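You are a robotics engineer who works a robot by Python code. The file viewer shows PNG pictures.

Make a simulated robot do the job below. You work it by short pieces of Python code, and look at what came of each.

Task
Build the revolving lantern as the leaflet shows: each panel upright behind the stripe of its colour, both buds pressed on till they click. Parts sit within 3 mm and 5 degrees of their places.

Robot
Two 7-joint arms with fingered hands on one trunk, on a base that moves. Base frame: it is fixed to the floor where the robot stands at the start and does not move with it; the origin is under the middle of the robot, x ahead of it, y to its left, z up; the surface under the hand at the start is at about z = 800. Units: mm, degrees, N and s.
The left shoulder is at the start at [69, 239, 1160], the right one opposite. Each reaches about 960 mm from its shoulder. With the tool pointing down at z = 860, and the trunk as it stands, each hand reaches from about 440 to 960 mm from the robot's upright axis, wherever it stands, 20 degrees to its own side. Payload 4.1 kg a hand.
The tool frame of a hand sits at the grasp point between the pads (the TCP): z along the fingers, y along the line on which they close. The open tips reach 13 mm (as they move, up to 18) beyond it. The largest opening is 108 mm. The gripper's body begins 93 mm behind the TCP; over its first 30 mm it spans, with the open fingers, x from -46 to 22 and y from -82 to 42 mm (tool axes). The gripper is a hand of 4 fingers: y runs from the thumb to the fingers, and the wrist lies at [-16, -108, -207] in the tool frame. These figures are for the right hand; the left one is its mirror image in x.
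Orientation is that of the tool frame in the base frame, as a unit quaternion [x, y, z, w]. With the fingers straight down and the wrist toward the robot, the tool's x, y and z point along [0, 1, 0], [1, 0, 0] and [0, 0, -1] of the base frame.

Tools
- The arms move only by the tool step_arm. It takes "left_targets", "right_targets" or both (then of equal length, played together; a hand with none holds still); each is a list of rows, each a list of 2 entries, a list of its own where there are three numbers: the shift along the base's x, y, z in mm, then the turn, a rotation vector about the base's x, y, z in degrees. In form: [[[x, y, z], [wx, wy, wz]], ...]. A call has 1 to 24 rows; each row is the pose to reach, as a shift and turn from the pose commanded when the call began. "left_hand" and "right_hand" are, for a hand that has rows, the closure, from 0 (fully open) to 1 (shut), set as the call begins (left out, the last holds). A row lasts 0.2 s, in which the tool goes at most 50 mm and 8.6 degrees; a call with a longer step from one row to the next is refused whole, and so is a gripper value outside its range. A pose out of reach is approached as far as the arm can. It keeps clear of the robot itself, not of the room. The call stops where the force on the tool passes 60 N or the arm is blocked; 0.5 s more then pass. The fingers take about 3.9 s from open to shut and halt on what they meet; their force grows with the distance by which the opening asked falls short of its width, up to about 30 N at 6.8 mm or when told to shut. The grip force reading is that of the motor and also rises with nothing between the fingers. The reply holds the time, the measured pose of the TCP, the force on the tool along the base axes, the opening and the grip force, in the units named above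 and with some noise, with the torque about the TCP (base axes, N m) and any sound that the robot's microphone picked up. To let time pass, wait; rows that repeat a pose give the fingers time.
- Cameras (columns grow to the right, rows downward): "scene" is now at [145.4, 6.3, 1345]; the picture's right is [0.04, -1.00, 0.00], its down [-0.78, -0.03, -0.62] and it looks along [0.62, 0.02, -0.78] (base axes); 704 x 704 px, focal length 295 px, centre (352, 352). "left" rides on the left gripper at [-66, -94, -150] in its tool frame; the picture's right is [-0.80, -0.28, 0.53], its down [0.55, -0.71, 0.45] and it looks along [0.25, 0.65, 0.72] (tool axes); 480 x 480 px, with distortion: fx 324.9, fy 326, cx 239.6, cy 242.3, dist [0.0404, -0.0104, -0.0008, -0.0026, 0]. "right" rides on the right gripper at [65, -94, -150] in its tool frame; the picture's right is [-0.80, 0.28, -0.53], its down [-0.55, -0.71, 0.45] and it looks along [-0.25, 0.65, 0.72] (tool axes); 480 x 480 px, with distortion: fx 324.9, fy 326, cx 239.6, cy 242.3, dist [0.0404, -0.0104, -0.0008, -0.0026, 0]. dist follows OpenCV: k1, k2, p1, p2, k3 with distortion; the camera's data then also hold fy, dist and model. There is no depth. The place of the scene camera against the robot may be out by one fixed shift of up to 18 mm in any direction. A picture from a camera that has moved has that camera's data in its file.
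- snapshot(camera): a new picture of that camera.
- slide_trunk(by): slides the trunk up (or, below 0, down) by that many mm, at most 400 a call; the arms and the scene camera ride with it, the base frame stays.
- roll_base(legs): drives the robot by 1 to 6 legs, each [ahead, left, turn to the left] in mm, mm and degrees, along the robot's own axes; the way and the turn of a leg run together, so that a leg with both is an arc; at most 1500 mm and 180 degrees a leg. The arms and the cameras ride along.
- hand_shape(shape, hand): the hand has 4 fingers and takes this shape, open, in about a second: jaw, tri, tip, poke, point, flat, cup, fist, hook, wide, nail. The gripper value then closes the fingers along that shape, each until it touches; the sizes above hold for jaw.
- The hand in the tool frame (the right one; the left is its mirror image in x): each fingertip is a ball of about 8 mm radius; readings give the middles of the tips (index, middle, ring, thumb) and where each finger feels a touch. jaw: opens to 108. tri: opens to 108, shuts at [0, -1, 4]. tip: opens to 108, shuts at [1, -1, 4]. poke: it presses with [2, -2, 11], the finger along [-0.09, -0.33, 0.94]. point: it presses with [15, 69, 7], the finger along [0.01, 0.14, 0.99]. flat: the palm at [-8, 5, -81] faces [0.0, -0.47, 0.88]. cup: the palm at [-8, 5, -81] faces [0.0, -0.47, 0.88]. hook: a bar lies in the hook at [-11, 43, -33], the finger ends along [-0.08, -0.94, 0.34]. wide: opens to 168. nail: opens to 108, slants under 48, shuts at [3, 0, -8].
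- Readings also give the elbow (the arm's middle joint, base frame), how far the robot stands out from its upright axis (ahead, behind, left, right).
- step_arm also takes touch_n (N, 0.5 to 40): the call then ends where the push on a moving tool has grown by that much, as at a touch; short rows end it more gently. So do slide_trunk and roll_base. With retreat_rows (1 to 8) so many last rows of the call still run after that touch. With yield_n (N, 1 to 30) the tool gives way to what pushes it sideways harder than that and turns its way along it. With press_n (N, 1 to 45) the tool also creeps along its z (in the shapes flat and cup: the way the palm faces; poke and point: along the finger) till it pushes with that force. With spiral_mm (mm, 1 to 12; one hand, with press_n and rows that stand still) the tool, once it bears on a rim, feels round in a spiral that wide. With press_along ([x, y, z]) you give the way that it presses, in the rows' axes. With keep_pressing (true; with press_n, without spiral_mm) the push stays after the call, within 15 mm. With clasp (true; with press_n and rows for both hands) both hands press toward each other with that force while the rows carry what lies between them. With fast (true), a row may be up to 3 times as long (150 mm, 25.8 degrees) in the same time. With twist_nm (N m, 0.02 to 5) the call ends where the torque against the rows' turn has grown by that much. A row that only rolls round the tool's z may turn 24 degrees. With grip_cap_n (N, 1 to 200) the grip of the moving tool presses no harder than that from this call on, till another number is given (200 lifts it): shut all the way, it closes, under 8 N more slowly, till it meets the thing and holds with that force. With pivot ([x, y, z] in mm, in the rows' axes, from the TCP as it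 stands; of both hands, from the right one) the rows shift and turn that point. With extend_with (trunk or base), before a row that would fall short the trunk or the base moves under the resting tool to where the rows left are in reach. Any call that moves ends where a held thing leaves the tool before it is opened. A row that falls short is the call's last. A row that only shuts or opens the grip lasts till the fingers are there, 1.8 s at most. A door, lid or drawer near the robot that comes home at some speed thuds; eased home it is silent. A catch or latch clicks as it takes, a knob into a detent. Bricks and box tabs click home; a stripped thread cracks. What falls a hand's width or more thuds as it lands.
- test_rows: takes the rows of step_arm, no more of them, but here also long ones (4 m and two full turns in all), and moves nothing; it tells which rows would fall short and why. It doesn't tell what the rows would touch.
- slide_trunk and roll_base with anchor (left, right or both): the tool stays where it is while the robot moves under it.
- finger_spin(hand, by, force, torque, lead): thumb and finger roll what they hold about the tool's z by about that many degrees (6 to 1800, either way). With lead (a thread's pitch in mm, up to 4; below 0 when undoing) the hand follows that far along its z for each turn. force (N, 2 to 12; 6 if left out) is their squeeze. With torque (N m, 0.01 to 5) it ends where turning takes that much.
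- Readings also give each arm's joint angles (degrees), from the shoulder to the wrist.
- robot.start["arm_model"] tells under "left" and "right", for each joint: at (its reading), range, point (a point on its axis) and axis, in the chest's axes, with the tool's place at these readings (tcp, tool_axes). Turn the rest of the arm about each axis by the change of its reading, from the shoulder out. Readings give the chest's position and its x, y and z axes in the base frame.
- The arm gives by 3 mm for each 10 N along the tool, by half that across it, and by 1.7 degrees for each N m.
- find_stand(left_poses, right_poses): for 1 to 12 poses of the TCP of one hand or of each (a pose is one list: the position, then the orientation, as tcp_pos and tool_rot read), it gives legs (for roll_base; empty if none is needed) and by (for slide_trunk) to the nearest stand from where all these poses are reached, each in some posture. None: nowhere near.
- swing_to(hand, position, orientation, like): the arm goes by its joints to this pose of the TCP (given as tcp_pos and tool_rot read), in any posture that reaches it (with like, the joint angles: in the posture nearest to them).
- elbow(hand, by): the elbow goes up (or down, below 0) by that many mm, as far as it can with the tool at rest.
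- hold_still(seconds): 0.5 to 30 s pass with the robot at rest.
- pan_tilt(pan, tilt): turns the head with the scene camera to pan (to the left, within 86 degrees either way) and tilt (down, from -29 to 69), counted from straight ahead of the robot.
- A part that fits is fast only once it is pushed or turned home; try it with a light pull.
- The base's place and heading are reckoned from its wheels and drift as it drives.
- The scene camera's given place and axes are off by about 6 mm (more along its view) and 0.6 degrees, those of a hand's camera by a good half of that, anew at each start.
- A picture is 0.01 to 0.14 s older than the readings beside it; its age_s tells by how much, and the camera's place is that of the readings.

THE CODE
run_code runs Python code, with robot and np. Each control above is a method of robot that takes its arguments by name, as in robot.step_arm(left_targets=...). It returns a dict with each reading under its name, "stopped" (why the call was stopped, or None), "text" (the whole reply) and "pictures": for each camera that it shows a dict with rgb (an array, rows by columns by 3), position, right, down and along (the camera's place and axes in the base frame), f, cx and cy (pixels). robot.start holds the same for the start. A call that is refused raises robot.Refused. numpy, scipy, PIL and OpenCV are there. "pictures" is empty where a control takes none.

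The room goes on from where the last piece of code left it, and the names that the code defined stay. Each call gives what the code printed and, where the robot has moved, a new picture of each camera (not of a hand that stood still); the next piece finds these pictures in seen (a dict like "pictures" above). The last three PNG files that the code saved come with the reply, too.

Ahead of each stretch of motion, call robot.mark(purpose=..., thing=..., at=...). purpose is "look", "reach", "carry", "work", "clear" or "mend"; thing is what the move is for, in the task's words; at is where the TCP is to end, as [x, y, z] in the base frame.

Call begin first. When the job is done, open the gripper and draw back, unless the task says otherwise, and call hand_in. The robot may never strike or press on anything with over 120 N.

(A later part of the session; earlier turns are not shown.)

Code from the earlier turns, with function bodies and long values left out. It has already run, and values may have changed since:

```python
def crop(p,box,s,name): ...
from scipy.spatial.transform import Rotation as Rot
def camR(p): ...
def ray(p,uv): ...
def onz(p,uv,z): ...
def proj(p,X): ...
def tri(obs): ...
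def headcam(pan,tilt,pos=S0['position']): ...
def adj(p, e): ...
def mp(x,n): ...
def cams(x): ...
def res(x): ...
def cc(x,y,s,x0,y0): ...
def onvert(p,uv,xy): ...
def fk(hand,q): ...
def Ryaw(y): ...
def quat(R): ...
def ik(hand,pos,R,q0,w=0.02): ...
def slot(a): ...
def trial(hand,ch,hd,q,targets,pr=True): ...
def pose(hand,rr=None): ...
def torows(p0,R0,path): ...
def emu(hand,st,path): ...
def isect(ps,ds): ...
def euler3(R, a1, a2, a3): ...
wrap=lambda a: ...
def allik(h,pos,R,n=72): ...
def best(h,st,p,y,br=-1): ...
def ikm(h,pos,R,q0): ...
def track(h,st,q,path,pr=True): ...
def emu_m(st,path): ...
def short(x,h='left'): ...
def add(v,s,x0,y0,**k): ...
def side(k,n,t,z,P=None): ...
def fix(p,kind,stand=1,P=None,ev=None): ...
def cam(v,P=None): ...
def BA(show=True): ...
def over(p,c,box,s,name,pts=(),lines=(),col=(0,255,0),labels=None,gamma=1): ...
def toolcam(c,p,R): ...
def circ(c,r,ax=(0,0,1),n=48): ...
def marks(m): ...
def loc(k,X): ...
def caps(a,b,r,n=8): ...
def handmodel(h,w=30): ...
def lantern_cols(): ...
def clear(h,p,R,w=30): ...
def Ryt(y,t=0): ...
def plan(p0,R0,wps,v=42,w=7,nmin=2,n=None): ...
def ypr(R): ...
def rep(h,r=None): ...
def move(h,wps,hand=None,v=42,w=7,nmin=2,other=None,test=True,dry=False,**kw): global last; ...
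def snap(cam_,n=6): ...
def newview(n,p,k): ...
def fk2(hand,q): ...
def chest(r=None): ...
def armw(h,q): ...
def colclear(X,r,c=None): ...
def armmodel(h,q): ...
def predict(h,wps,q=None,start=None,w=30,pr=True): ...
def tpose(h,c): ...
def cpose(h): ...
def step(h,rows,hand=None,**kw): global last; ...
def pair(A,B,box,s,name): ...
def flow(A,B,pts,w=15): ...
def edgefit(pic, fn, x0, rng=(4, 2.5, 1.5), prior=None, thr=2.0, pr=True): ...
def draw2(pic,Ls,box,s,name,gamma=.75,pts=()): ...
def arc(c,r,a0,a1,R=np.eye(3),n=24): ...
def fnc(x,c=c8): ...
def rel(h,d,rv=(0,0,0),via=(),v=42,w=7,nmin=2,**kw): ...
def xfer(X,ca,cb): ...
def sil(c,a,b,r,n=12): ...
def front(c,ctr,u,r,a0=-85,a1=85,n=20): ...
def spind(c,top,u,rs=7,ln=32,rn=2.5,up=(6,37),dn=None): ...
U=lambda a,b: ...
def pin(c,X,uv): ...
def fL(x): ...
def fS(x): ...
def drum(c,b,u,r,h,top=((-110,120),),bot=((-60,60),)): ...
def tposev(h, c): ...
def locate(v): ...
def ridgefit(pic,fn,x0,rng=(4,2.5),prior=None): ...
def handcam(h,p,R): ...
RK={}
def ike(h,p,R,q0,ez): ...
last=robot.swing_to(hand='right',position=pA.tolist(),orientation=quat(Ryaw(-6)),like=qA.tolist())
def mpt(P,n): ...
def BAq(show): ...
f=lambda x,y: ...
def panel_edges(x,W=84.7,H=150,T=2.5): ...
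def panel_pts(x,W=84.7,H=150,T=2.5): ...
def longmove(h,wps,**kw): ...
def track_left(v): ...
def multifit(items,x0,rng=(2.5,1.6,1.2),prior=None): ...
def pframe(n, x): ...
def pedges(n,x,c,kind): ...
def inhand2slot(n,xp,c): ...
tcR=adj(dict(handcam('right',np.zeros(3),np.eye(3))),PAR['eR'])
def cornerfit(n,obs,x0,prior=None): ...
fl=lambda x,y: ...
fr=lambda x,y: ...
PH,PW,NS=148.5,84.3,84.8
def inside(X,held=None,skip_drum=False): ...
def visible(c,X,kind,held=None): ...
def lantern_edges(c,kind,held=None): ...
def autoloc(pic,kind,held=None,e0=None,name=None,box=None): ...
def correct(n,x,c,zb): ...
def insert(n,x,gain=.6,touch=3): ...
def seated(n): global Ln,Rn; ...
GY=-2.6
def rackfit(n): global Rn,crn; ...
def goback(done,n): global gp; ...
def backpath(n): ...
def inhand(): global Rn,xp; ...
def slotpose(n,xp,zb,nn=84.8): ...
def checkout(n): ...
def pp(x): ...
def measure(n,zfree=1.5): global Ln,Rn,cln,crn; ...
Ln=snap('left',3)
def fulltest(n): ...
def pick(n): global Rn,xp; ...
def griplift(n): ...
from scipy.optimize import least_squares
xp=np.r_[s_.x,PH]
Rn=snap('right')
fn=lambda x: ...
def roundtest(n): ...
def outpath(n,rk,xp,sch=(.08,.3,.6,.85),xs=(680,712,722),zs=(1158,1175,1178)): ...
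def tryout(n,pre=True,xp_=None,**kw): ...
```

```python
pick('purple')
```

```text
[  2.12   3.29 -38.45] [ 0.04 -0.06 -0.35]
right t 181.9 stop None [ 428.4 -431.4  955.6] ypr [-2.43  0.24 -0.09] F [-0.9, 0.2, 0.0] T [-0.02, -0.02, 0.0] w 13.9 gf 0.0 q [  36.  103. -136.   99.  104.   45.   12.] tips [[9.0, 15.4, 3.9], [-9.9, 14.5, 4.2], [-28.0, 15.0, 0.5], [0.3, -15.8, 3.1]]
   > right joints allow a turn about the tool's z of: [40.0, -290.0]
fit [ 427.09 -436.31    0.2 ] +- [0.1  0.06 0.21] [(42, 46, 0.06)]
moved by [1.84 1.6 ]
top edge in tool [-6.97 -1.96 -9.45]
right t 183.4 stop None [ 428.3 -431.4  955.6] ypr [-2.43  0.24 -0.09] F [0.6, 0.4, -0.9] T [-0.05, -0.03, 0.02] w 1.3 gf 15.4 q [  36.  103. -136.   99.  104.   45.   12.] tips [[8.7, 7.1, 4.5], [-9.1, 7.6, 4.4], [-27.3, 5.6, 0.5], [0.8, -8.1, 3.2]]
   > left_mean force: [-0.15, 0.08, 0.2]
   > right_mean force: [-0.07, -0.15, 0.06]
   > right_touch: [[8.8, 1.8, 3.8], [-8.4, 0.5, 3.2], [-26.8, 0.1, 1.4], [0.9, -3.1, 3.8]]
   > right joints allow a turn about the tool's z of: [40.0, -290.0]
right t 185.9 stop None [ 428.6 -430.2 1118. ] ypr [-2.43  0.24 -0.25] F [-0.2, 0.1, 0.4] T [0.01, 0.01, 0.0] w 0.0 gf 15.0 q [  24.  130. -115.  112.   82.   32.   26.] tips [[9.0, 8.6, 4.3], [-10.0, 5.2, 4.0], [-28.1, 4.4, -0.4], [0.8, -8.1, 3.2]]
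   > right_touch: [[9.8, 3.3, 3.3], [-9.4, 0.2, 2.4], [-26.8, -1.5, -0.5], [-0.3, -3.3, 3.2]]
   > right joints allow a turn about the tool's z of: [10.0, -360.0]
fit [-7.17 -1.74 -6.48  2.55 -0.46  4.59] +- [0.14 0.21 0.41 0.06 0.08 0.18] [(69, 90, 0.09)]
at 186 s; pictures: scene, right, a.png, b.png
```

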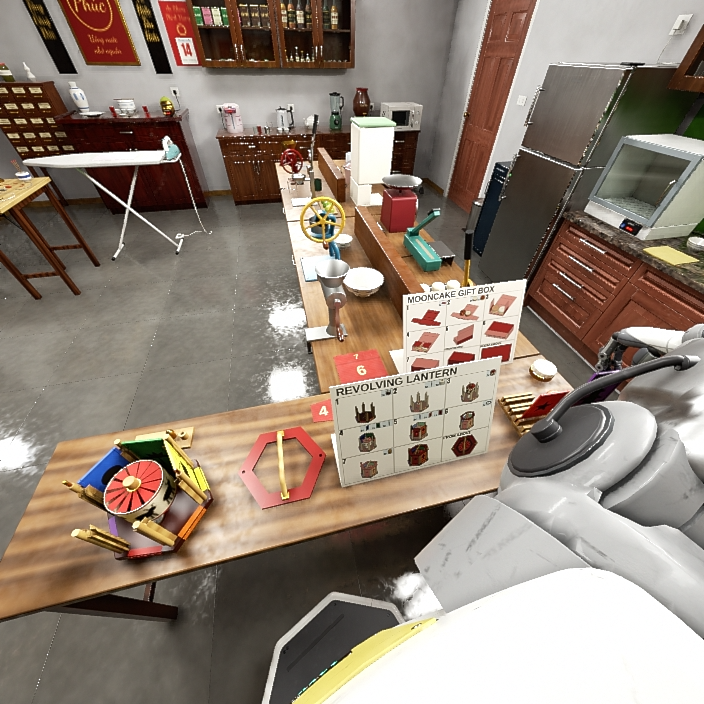

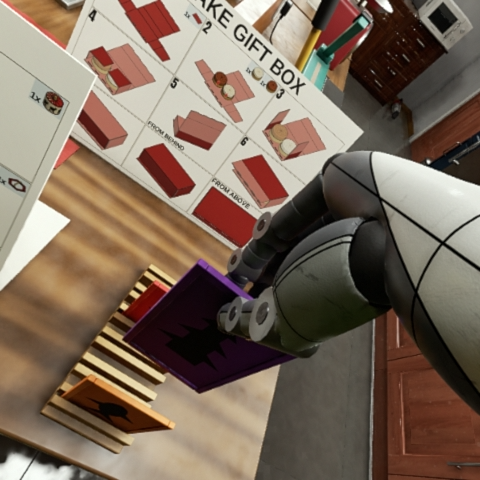

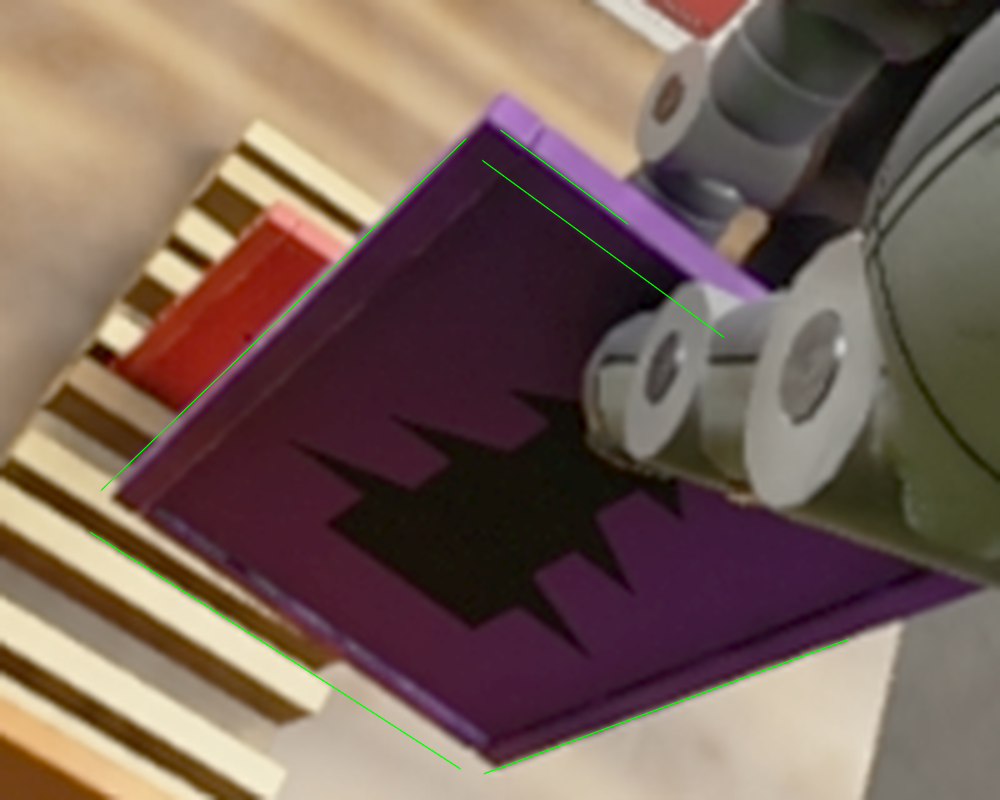

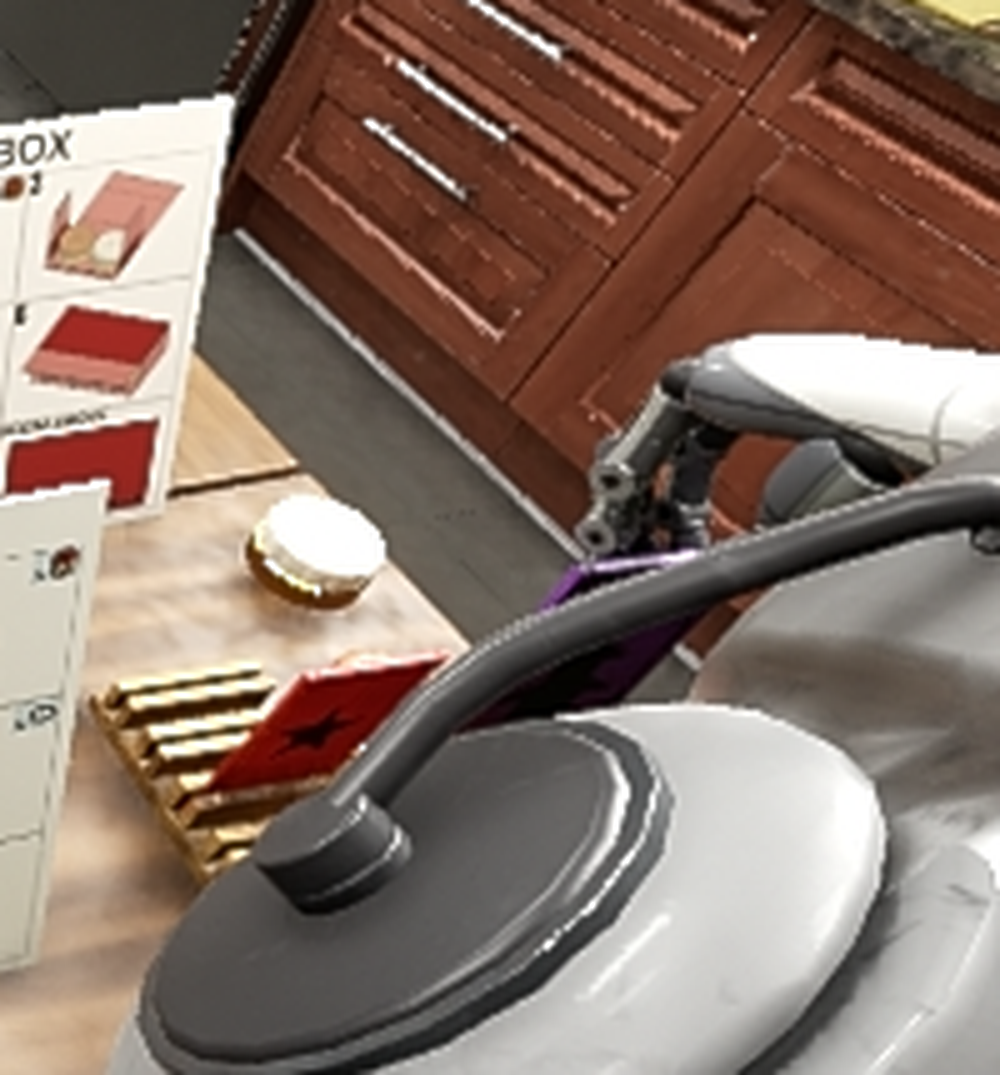

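```python
def cornerhand(*c):
    global xp
    uv=np.array([cc(*a,5,100,240) for a in c])
    s_=least_squares(lambda x:np.r_[(proj(tcR,pp(x))-uv).ravel(),(x[:3]-[-6.5,0,-7.5])/[1,.4,1],(x[3:]-[0,0,6.5])/3],[-6.5,0,-6.8,0,0,6.])
    xp=np.r_[s_.x,PH]; print(xp.round(2), s_.fun.round(2))
    draw2(Rn,[proj(tcR,e) for e in panel_edges(xp[:6],W=PW,H=PH,T=2.4)[:5]],(100,240,300,400),5,'a.png',gamma=.6)
cornerhand((503,92),(116,498),(497,768))
SCH=(.2,.45,.72,.9)
tryout('purple',pre=False,xp_=xp,sch=SCH)
P_=outpath('purple',RK['purple'],xp,sch=SCH); predict('right',P_+[(P_[-1][0]-[0,0,160],P_[-1][1])],w=10)
```

```text
[ -6.96   0.05  -7.78   1.37  -1.8    7.48 148.5 ] [-0.3   0.17 -0.23 -0.36  0.17  0.19 -0.46  0.13 -0.28  0.46 -0.6   0.33]
{'sch': (0.2, 0.45, 0.72, 0.9)} [ 65.  -4. -67.  29. -77.  55. 108.] every row is in reach
  pred [ 616. -385. 1158.] [ 11. 121. -82.  89.  36.  35.  65.] elbow [ 305. -284. 1578.] arm 716 hand 859 leaflet 262
  pred [ 712. -150. 1175.] [  9. 106. -41.  86. -28.  41. 107.] elbow [ 348. -299. 1497.] arm 703 hand 646 leaflet 238
  pred [ 722.  150. 1178.] [ 50.  74. -50.  86. -67.  61. 129.] elbow [ 497. -199. 1378.] arm 551 hand 391 leaflet 231
  pred [ 631.  445. 1182.] [ 70.  40. -61.  78. -78.  64. 138.] elbow [ 586.   28. 1353.] arm 395 hand 190 leaflet 209
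  pred [ 517.  660. 1167.] [ 80.   8. -64.  51. -77.  64. 131.] elbow [ 533.  244. 1348.] arm 320 hand 158 leaflet 204
  pred [ 517.  660. 1125.] [ 76.   7. -65.  49. -78.  61. 128.] elbow [ 526.  245. 1324.] arm 292 hand 117 leaflet 205
  pred [517. 660. 965.] [ 65.  -4. -67.  29. -77.  55. 108.] elbow [ 470.  271. 1245.] arm 145 hand 8 leaflet 170
at 186 s; pictures: scene, a.png
```

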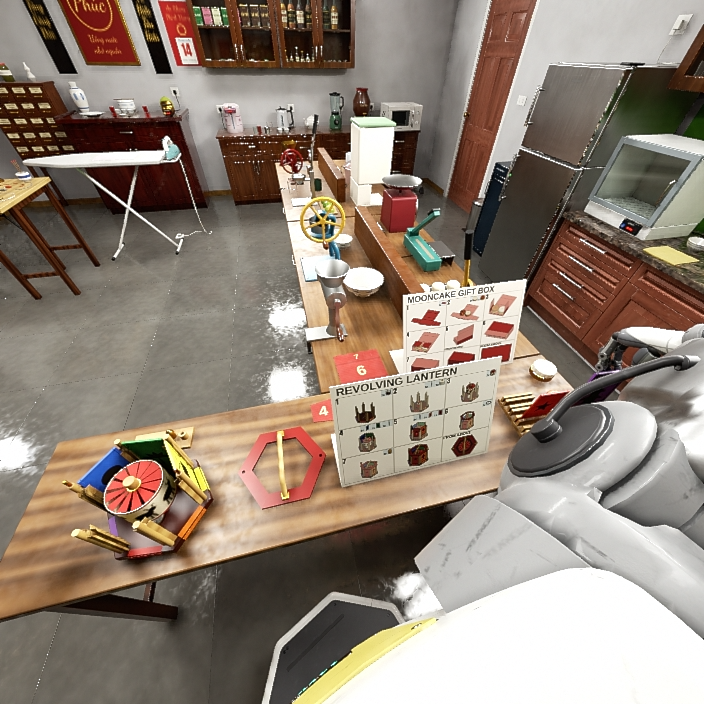

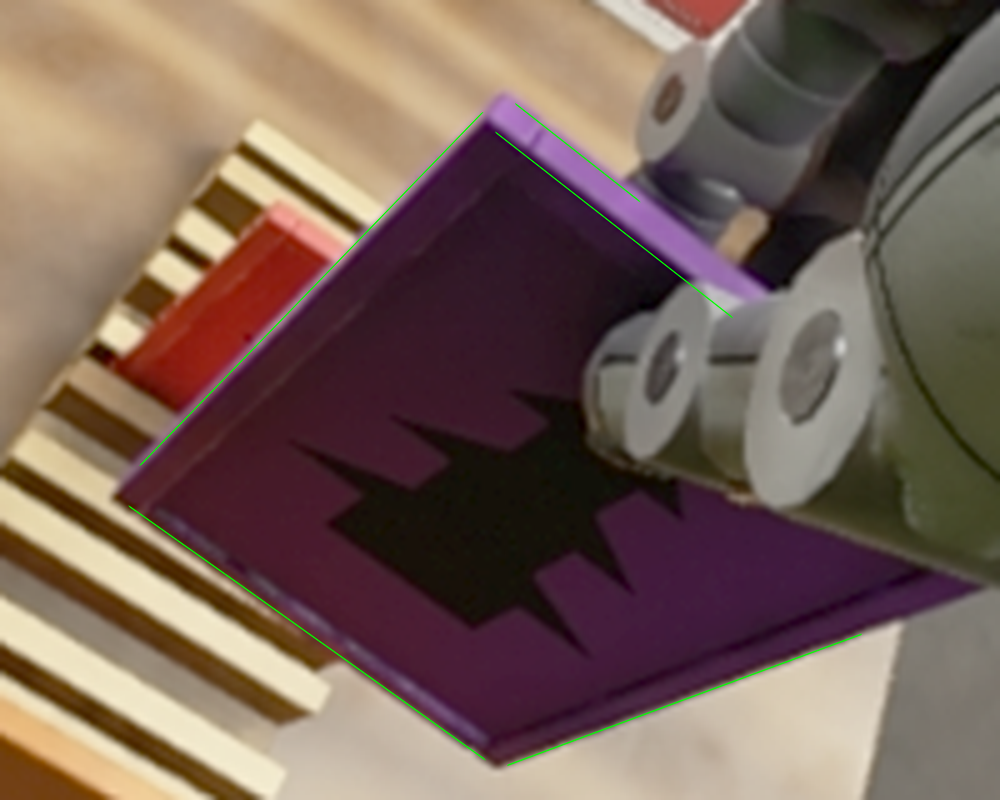

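```python
longmove('right',outpath('purple',RK['purple'],xp,sch=SCH))
print(last['right_joint angles'],last['right_elbow'])
x,xh=measure('purple')
```

```text
v 62
right t 192.0 stop None [ 516.1  657.5 1123.2] ypr [117.74  -1.69   1.59] F [-0.2, -0.3, -0.4] T [-0.01, 0.0, 0.01] w 0.1 gf 14.9 q [ 78.  10. -71.  54. -73.  57. 130.] tips [[9.0, 8.6, 4.3], [-10.0, 5.2, 4.0], [-28.6, 3.2, -0.1], [0.8, -8.1, 3.2]]
   > right_touch: [[9.8, 3.0, 3.7], [-9.4, 0.5, 2.7], [-27.1, -1.5, 0.0], [-0.6, -3.4, 2.1]]
   > right joints allow a turn about the tool's z of: [20.0, -30.0]
[77.8, 10.1, -70.9, 54.0, -73.2, 57.3, 130.2] [536.9, 234.8, 1337.0]
fit [ 0.42  1.56  1.05  0.25  0.01 -0.06] +- [0.43 0.38 0.63 0.07 0.06 0.05] [(68, 70, 0.1)]
fit [ 0.02 -0.02 -0.11  0.04  0.09  0.08] +- [0.23 0.25 0.19 0.03 0.03 0.03] [(177, 188, 0.11)]
guess [ 83.37   0.5  979.93  -0.32  -0.03   0.26 148.5   84.3 ]
slide 1.0
fit [ 82.12  -1.01 978.56  -0.37  -0.7    0.74 148.45  84.37] +- [0.07 0.09 0.16 0.07 0.06 0.12 0.11 0.07] [(65, 74, 0.15), (50, 66, 0.18)]
in hand [ -6.58  -1.3   -6.38   1.36  -2.49   7.94 148.45]
at 192 s; pictures: scene, right, a.png, b.png
```

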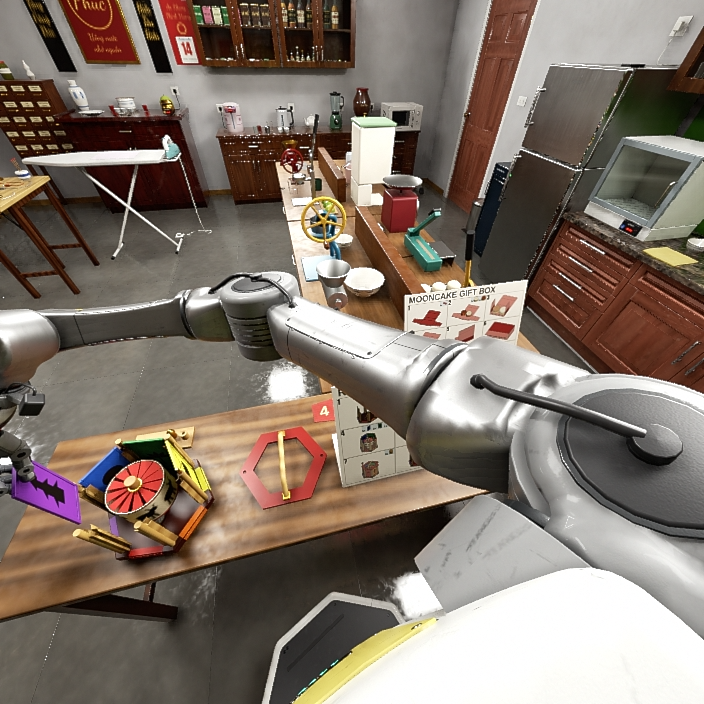

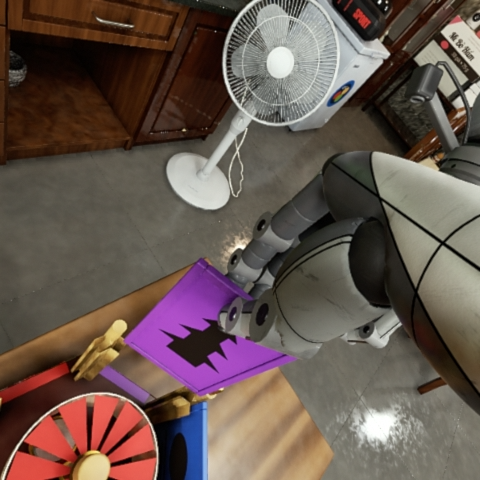

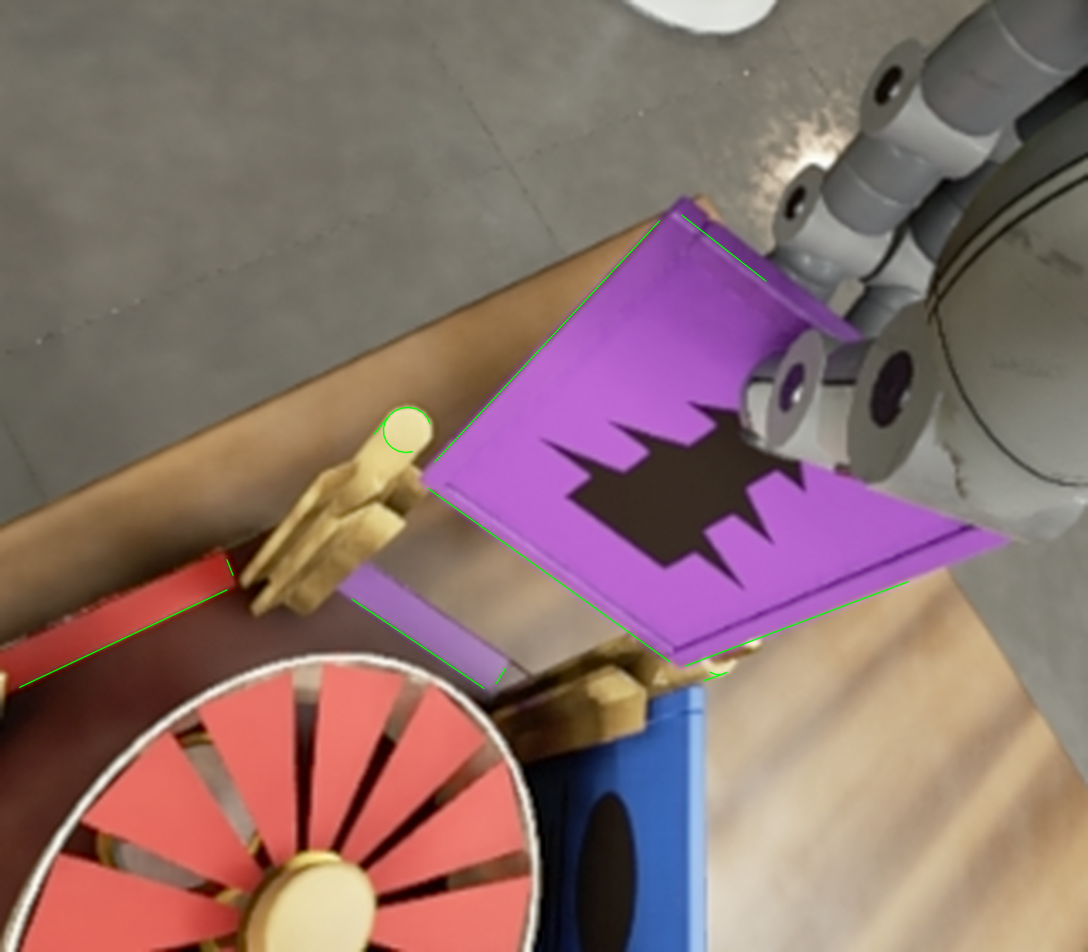

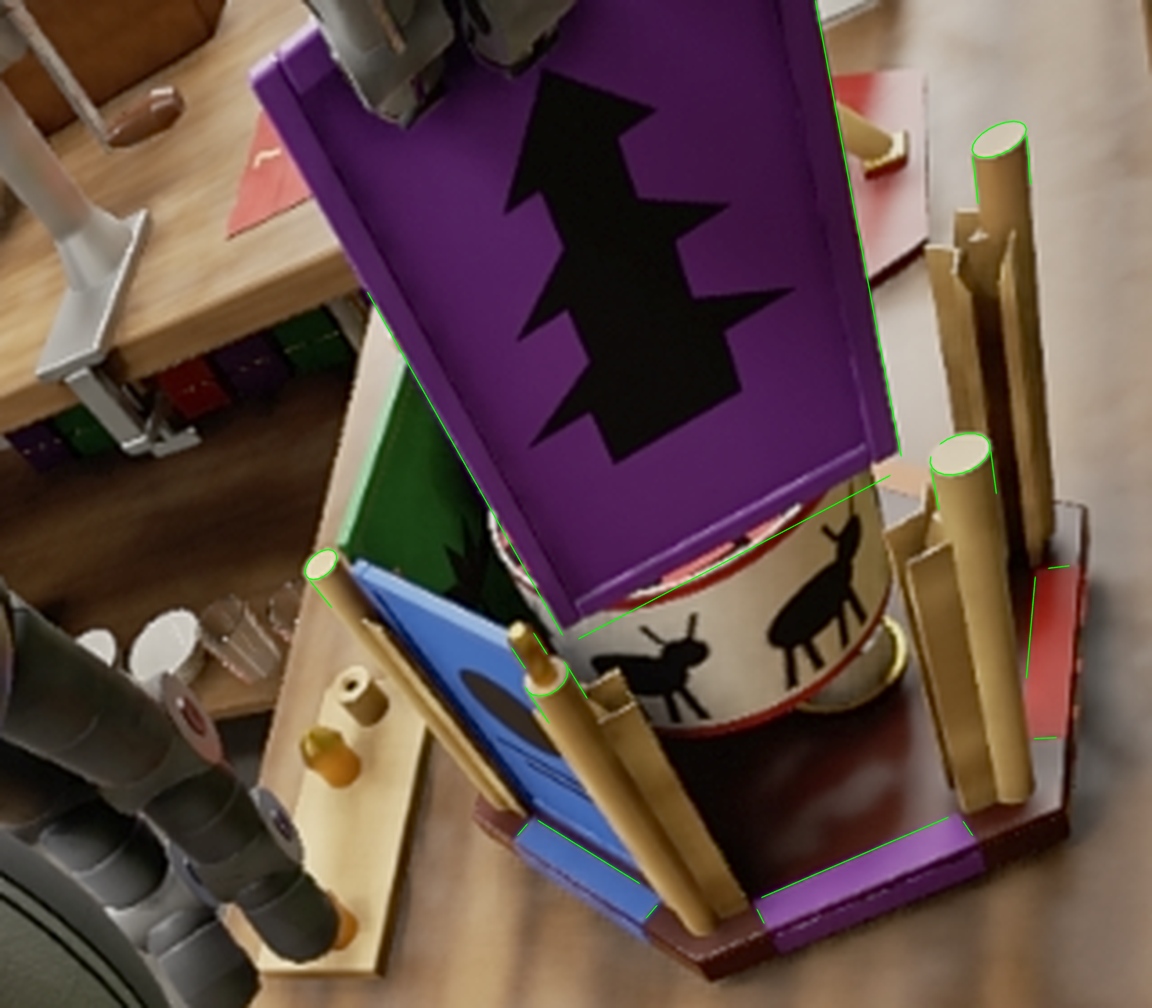

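```python
A=lambda u,v:cc(u,v,3.4,0,200); B=lambda u,v:cc(u,v,3.6,160,0)
prr=lambda x:[(x[6]-PH)/.1,(x[7]-PW)/.05]
x1=cornerfit('purple',[(crn,(1,1,1),A(686,197)),(crn,(1,-1,0),A(424,485)),(crn,(-1,-1,0),A(679,666)),(cln,(-1,1,1),B(252,80)),(cln,(-1,1,0),B(563,627)),(cln,(1,1,0),B(897,453))],x,prr)
def refit(n,x1):
    x=multifit([(Rn,lambda x:pedges(n,x,crn,'R')),(Ln,lambda x:pedges(n,x,cln,'L'))],x1,rng=(1.8,1.4,1.1),prior=prr)
    draw2(Rn,pedges(n,x,crn,'R'),(0,200,320,480),3.4,'a.png'); draw2(Ln,pedges(n,x,cln,'L'),(160,0,480,280),3.6,'b.png')
    p,R=tposev('right',crn); b,Rp=pframe(n,x); xh=np.r_[R.T@(b-Rp@[0,0,x[6]]-p),np.degrees(Rot.from_matrix(R.T@Rp).as_rotvec()),x[6]]; print('in hand',xh); return x
x=refit('purple',x1)
```

```text
corners [ 80.8   -0.83 982.99   0.09  -0.66   0.74 148.5   84.29] [-0.8 -0.4 -1.2 -1.2  1.3  1.2 -0.8  0.4 -0.5  1.   0.5 -0.5  0.  -0.2]
fit [ 80.77  -0.61 982.31   0.42  -0.54   0.56 148.46  84.35] +- [0.05 0.07 0.1  0.05 0.05 0.09 0.11 0.06] [(72, 74, 0.15), (61, 66, 0.21)]
in hand [ -6.59  -0.52 -10.12   2.14  -2.28   7.78 148.46]
at 192 s; pictures: a.png, b.png
```

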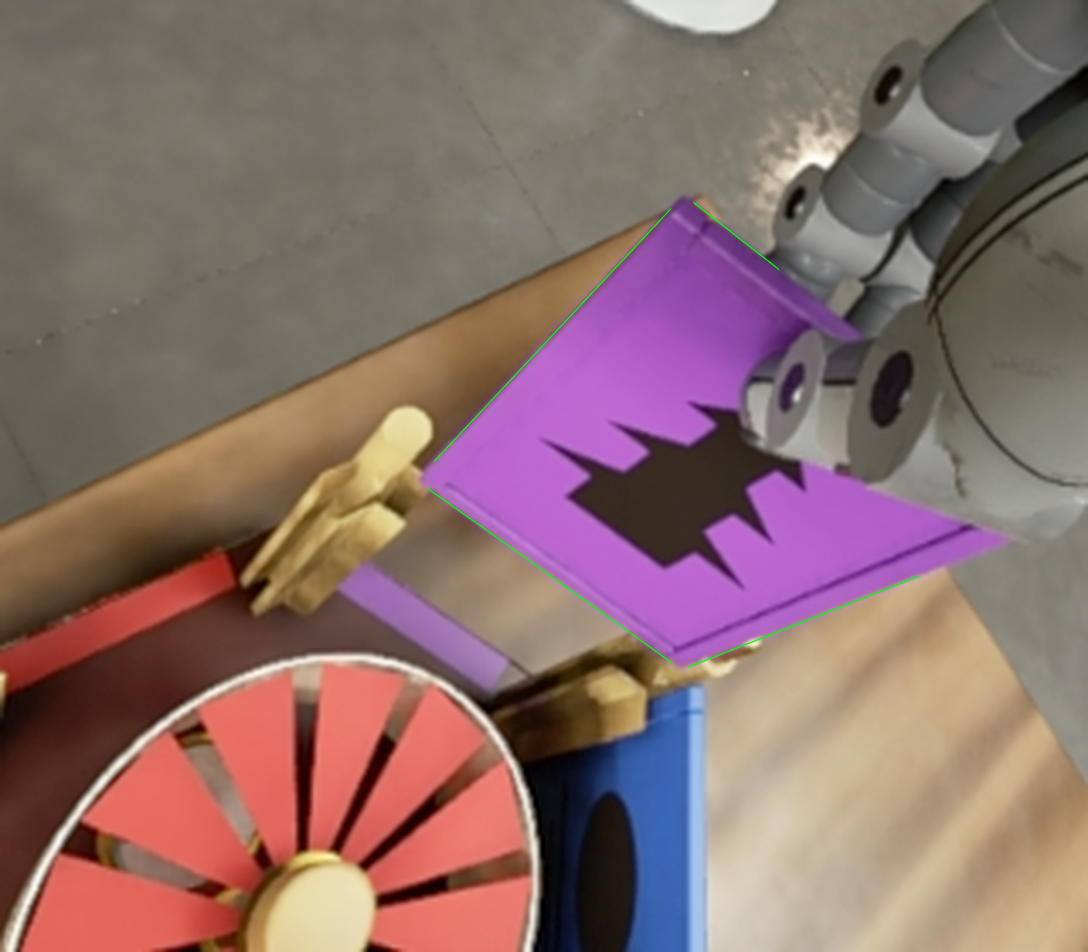

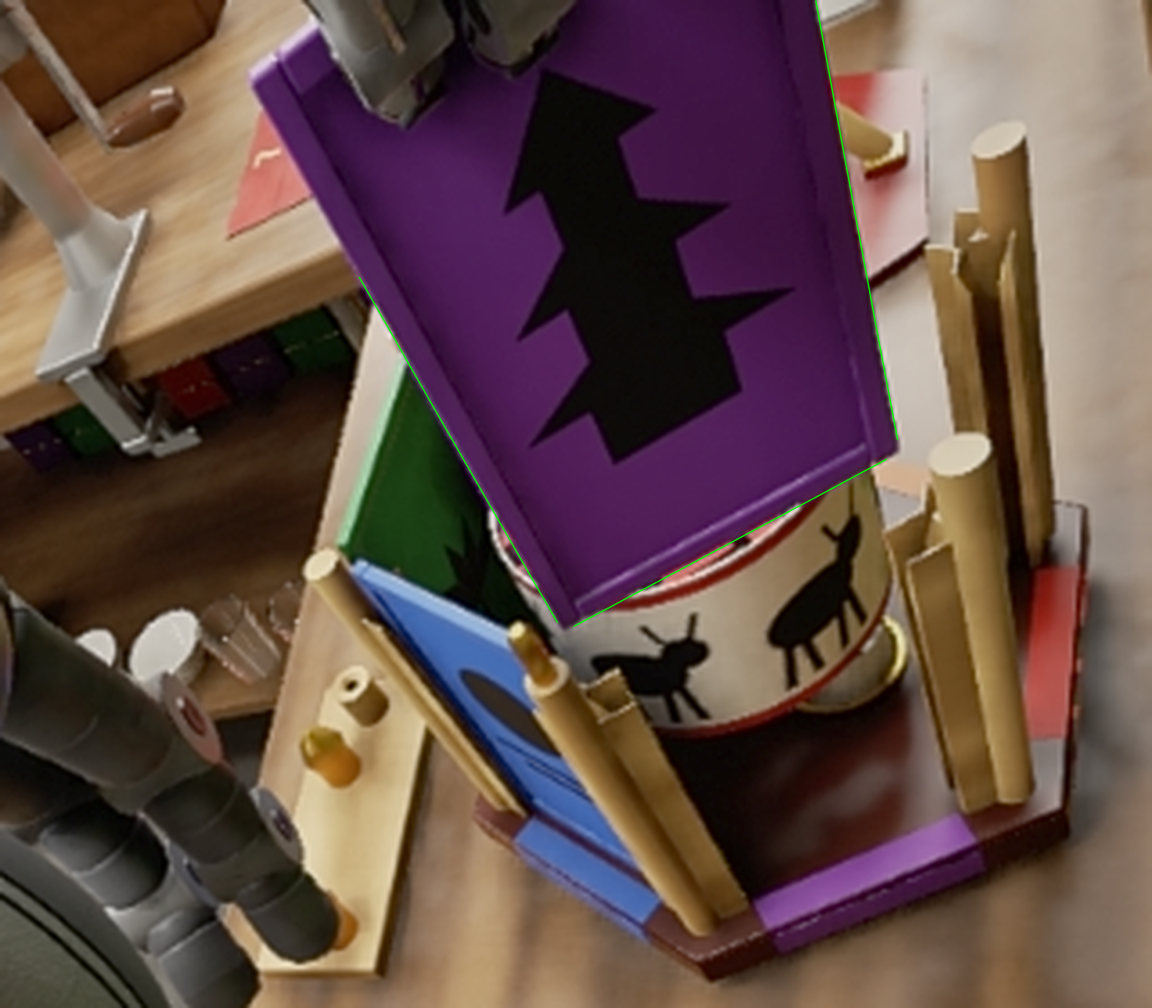

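```python
def pfull(n,x,c):
    b,Rp=pframe(n,x); H,w,T=x[6],x[7]/2,2.4; v=Rp.T@(c['position']-b); sy=np.sign(v[1]); E=[]
    for s in(1,-1):
        y=(-sy if v[0]*s>w else sy)*T; E.append(([s*w,y,-4],[s*w,y,-H+3],26))
    E.append(([w-3,sy*T,0],[-w+3,sy*T,0],22)); E.append(([-w+1,-sy*T,-H],[-w+9,-sy*T,-H],8))
    return [proj(c,np.linspace(a,b_,m)@Rp.T+b) for a,b_,m in E]
xl=multifit([(Ln,lambda x:pfull('purple',x,cln))],x,rng=(1.5,1.1),prior=prr)
Sn=snap('scene',5); csn,Es=autoloc(Sn,'S',pframe('purple',x))
draw2(Sn,pfull('purple',x,csn)+Es,(0,420,220,570),5,'a.png')
xs_=multifit([(Ln,lambda x:pfull('purple',x,cln)),(Sn,lambda x:pfull('purple',x,csn)[:3])],x,rng=(1.5,1.1),prior=prr)
draw2(Ln,pfull('purple',xs_,cln),(160,0,480,280),3.6,'b.png')
```

```text
fit [ 80.09  -0.66 981.6    0.93  -0.6    0.74 148.45  84.32] +- [0.23 0.11 0.22 0.15 0.06 0.28 0.11 0.06] [(69, 82, 0.2)]
fit [-0.22  0.14  0.06 -0.14  0.05 -0.01] +- [0.75 0.75 0.73 0.07 0.05 0.07] [(67, 78, 0.09)]
fit [ 80.98  -0.7  982.46   0.22  -0.62   0.36 147.41  84.33] +- [0.1  0.09 0.14 0.08 0.06 0.12 0.18 0.05] [(70, 82, 0.2), (64, 74, 0.12)]
at 192 s; pictures: a.png, b.png
```

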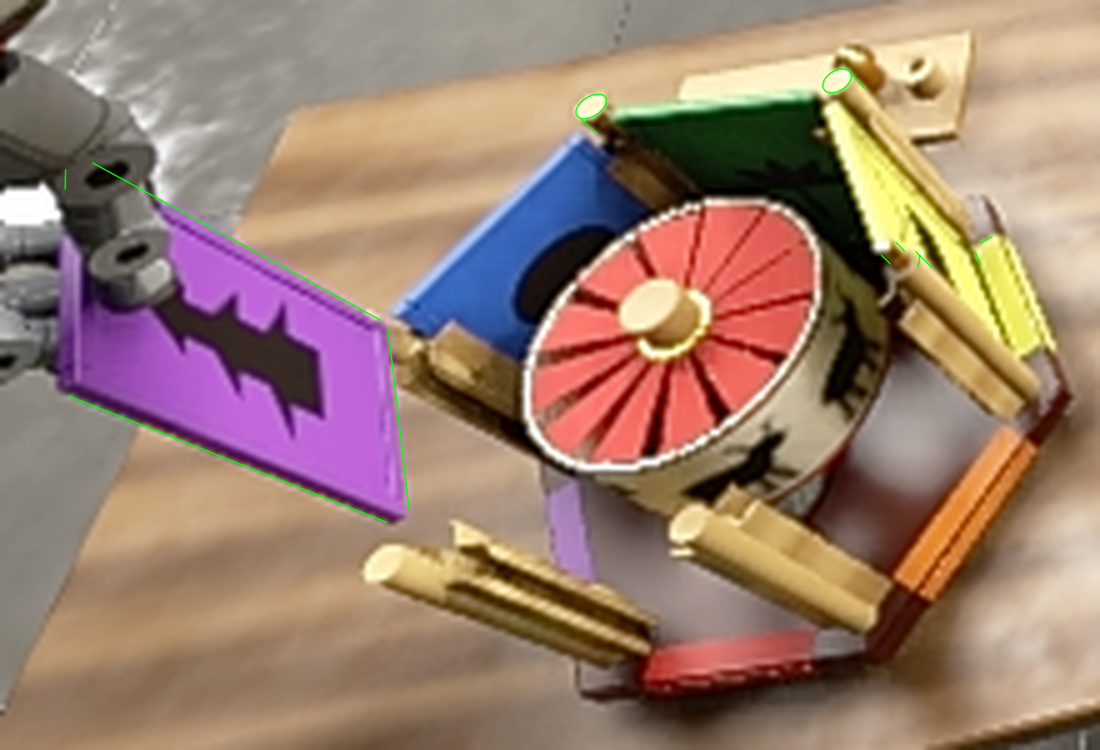

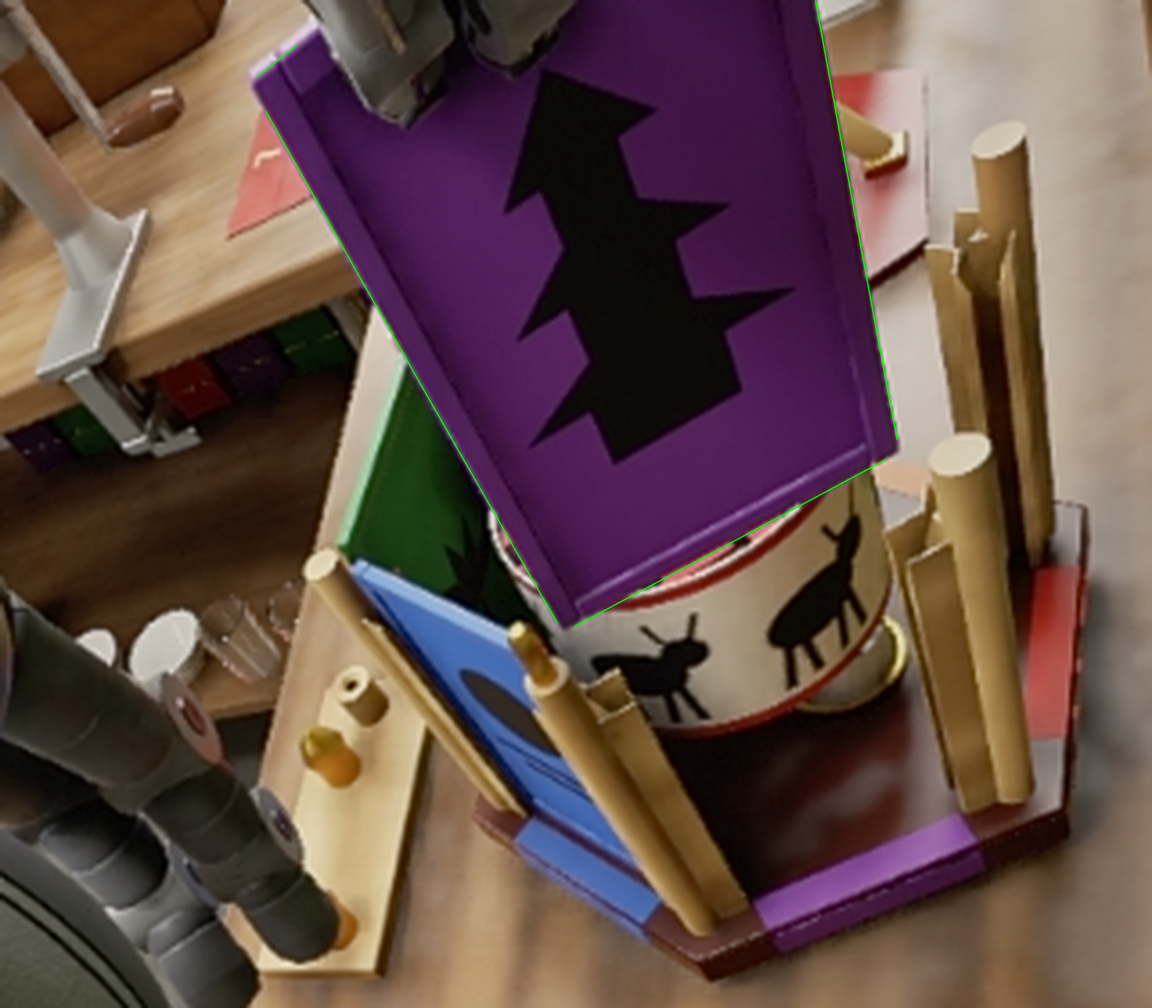

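```python
def approach(n,x,dz,gain=.6):
    global Rn,Ln,crn,cln
    p,R=tposev('right',crn); b,Rp=pframe(n,x); x1=np.array([NS,0,x[2]-dz,*(x[3:6]*(1-gain)),PH,PW]); b1,R1_=pframe(n,x1); dR=R1_@Rp.T
    d=b1+dR@(p-b)-p; rv=np.degrees(Rot.from_matrix(dR).as_rotvec()); print(d,rv)
    step('right',[[*(d[:2]*a),d[2]*b_,*(rv*a)] for a,b_ in[(.5,.15),(.9,.4),(1,.7),(1,1)]],touch_n=3)
    Rn=snap('right'); Ln=snap('left'); h=pframe(n,x1); crn,Er=autoloc(Rn,'R',h); cln,El=autoloc(Ln,'L',h)
    x=multifit([(Rn,lambda x:pedges(n,x,crn,'R')),(Ln,lambda x:pedges(n,x,cln,'L'))],x1,rng=(3,2.2),prior=prr)
    return refit(n,x)
x=approach('purple',x,16)
```

```text
[ -1.03   3.22 -15.95] [0.12 0.39 0.33]
right t 193.4 stop None [ 516.   661.7 1107.4] ypr [118.23  -1.98   2.22] F [0.3, 0.9, 0.2] T [0.04, -0.01, 0.02] w 0.4 gf 15.1 q [ 77.   8. -71.  51. -73.  57. 128.] tips [[9.0, 8.6, 4.3], [-10.0, 5.2, 4.0], [-28.6, 3.2, -0.1], [0.8, -8.1, 3.2]]
   > right_touch: [[9.7, 2.4, 3.0], [-9.0, -0.8, 2.8], [-26.5, -2.3, 0.3], [-0.1, -3.6, 3.3]]
   > right joints allow a turn about the tool's z of: [20.0, -30.0]
fit [ 0.33  0.98  0.96  0.1   0.09 -0.01] +- [0.37 0.31 0.48 0.06 0.06 0.04] [(81, 84, 0.1)]
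fit [ 0.   -0.01 -0.12  0.03  0.09  0.09] +- [0.23 0.25 0.19 0.03 0.03 0.03] [(178, 188, 0.12)]
fit [ 85.23   0.86 966.98   0.3    0.25  -0.1  148.45  84.39] +- [0.05 0.07 0.1  0.05 0.05 0.09 0.12 0.08] [(74, 74, 0.13), (61, 66, 0.2)]
fit [ 85.17   0.9  967.14   0.27   0.23  -0.06 148.43  84.33] +- [0.05 0.07 0.09 0.06 0.05 0.09 0.13 0.05] [(74, 74, 0.11), (64, 66, 0.21)]
in hand [ -7.24  -0.58 -10.13   2.17  -2.03   7.68 148.43]
at 193 s; pictures: scene, right, a.png, b.png
```

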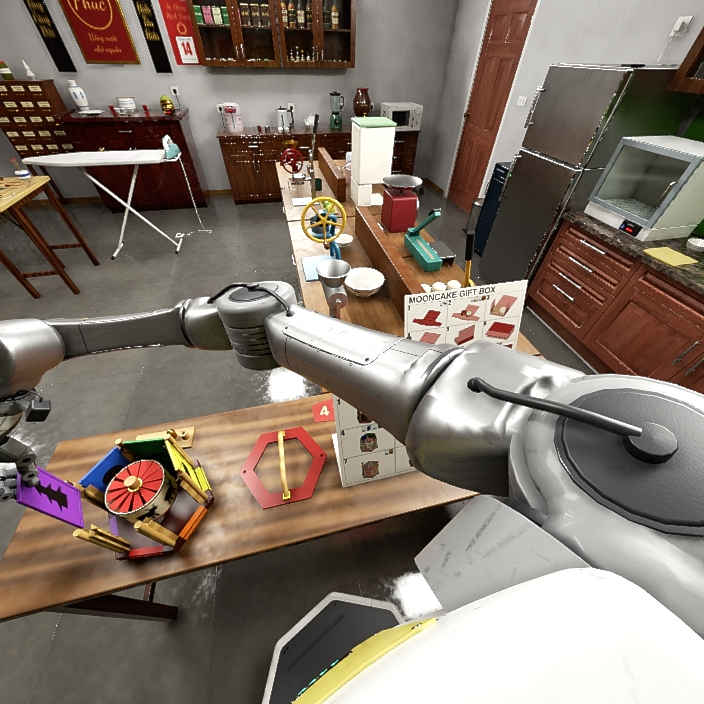

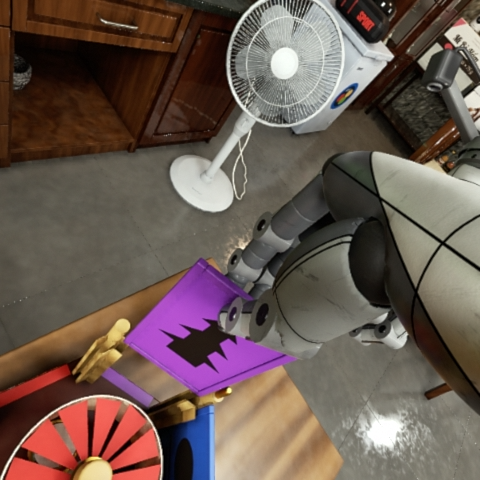

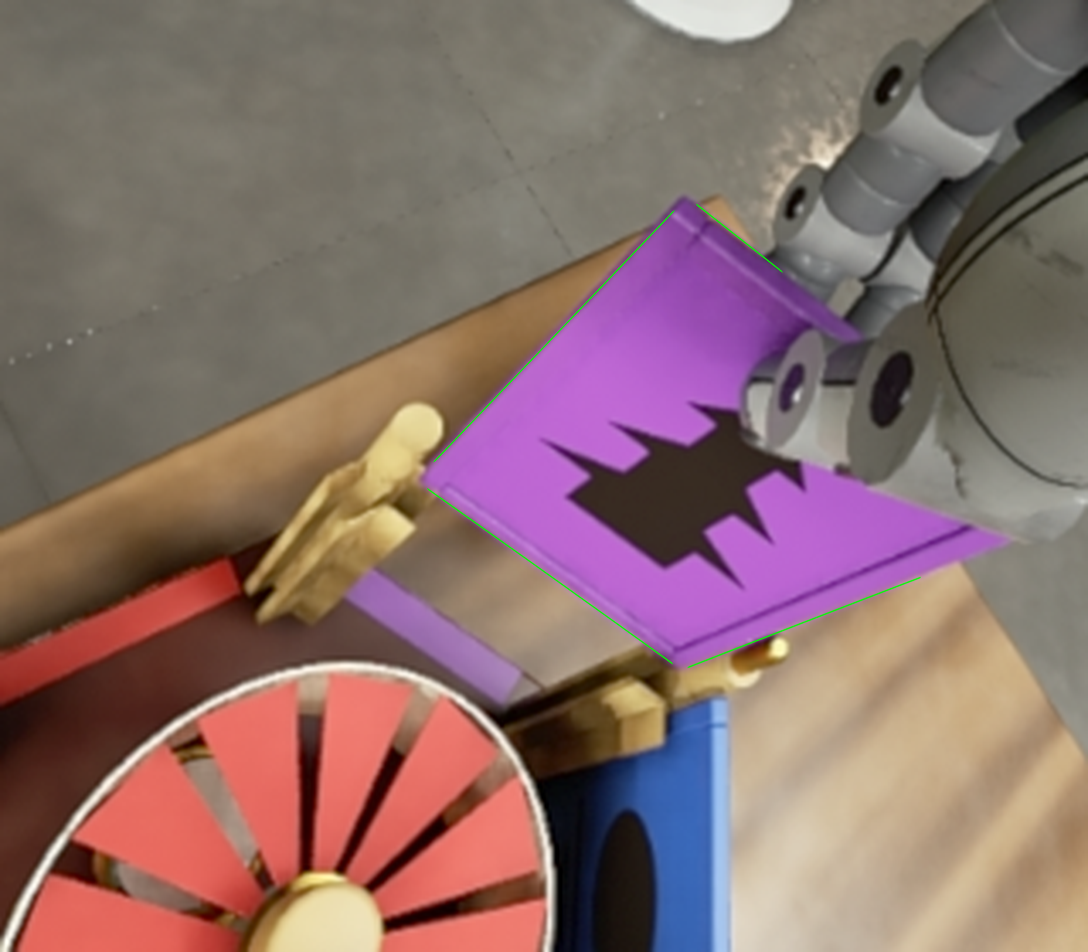

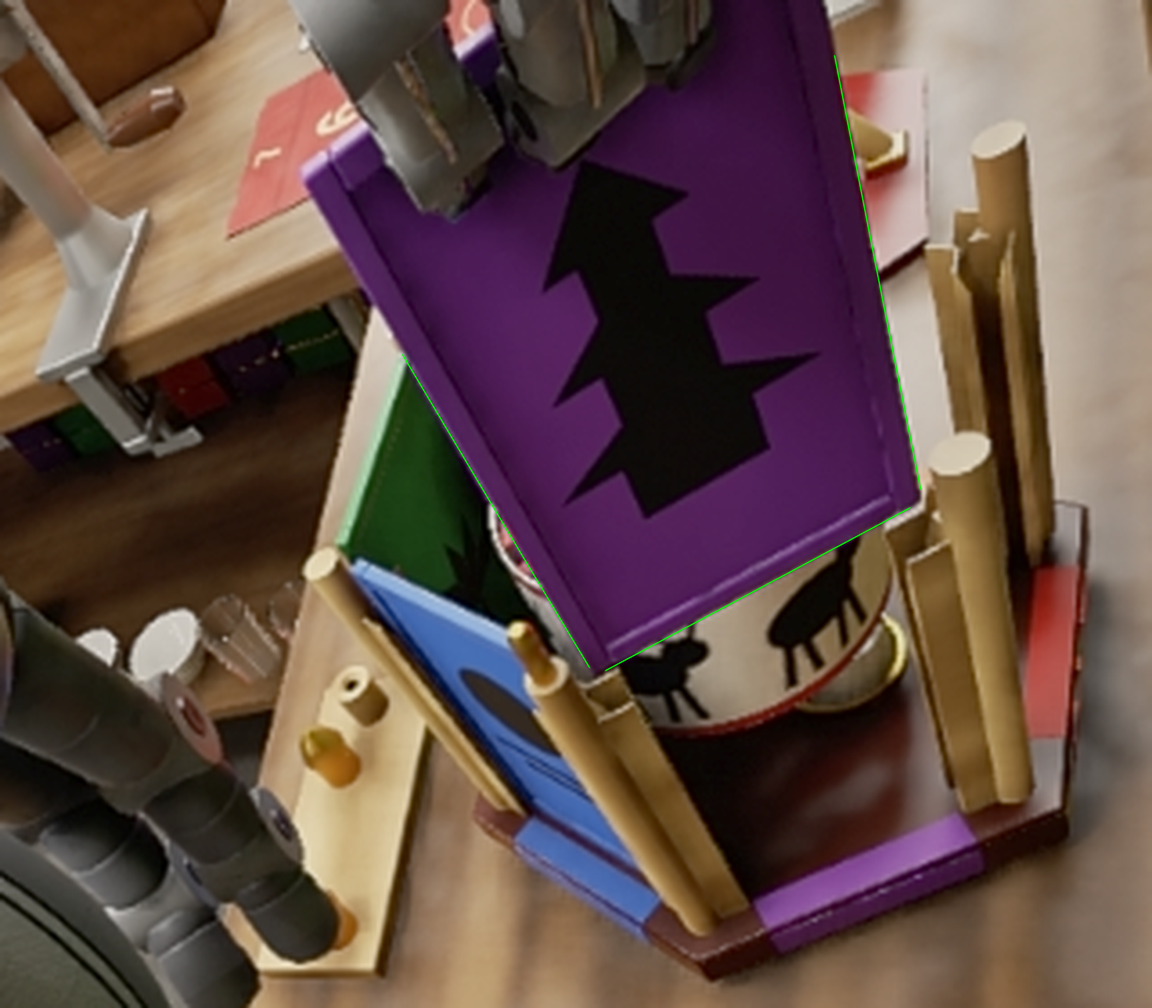

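```python
print(robot.test_rows(right_targets=[[[0,0,-143],[0,0,0]]])['text'])
insert('purple',x,gain=.3); seated('purple')
```

```text
every row is in reach
right fingertips at the last pose, as now bent (base frame): [[504.0, 666.0, 961.0], [522.0, 673.0, 960.0], [539.0, 678.0, 963.0], [519.0, 654.0, 961.0]]
[ 0.88 -0.28 -0.01] [ 0.1  -0.04 -0.02] [ 0.67 -0.85 -0.03]
  pred [516. 662. 967.] [ 66.  -2. -72.  31. -71.  53. 109.] elbow [ 480.  269. 1250.] arm 147 hand 10 leaflet 169
right t 200.5 stop stopped in row 24 (right hand): the force on the tool changed by as much as was asked; the commanded pose now lies on the row's line, as far along as the tool got [517.8 660.  967. ] ypr [118.23  -1.98   2.22] F [-0.5, 0.0, -0.5] T [0.02, -0.01, 0.0] w 1.3 gf 14.5 q [ 66.  -1. -73.  34. -72.  53. 110.] tips [[7.6, 7.3, 4.0], [-10.0, 5.2, 4.0], [-27.3, 4.8, 0.1], [0.8, -8.1, 3.2]]
   > right_touch: [[8.6, 3.2, 4.0], [-9.7, 0.1, 3.2], [-26.4, -1.9, -0.4], [-0.1, -3.9, 3.3]]
   > right joints allow a turn about the tool's z of: [30.0, -10.0]
   > stopped in row 24 (right hand): the force on the tool changed by as much as was asked; the commanded pose now lies on the row's line, as far along as the tool got
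went 140.4000000000001 of 140.0064919332582
fit [ 0.25  0.55  2.56 -0.01 -0.01  0.02] +- [0.25 0.32 0.74 0.1  0.1  0.06] [(47, 51, 0.1)]
fit [ 0.02 -0.06 -0.02  0.03  0.09  0.08] +- [0.21 0.25 0.18 0.03 0.03 0.03] [(196, 239, 0.12)]
at 201 s; pictures: scene, right, a.png, b.png
```

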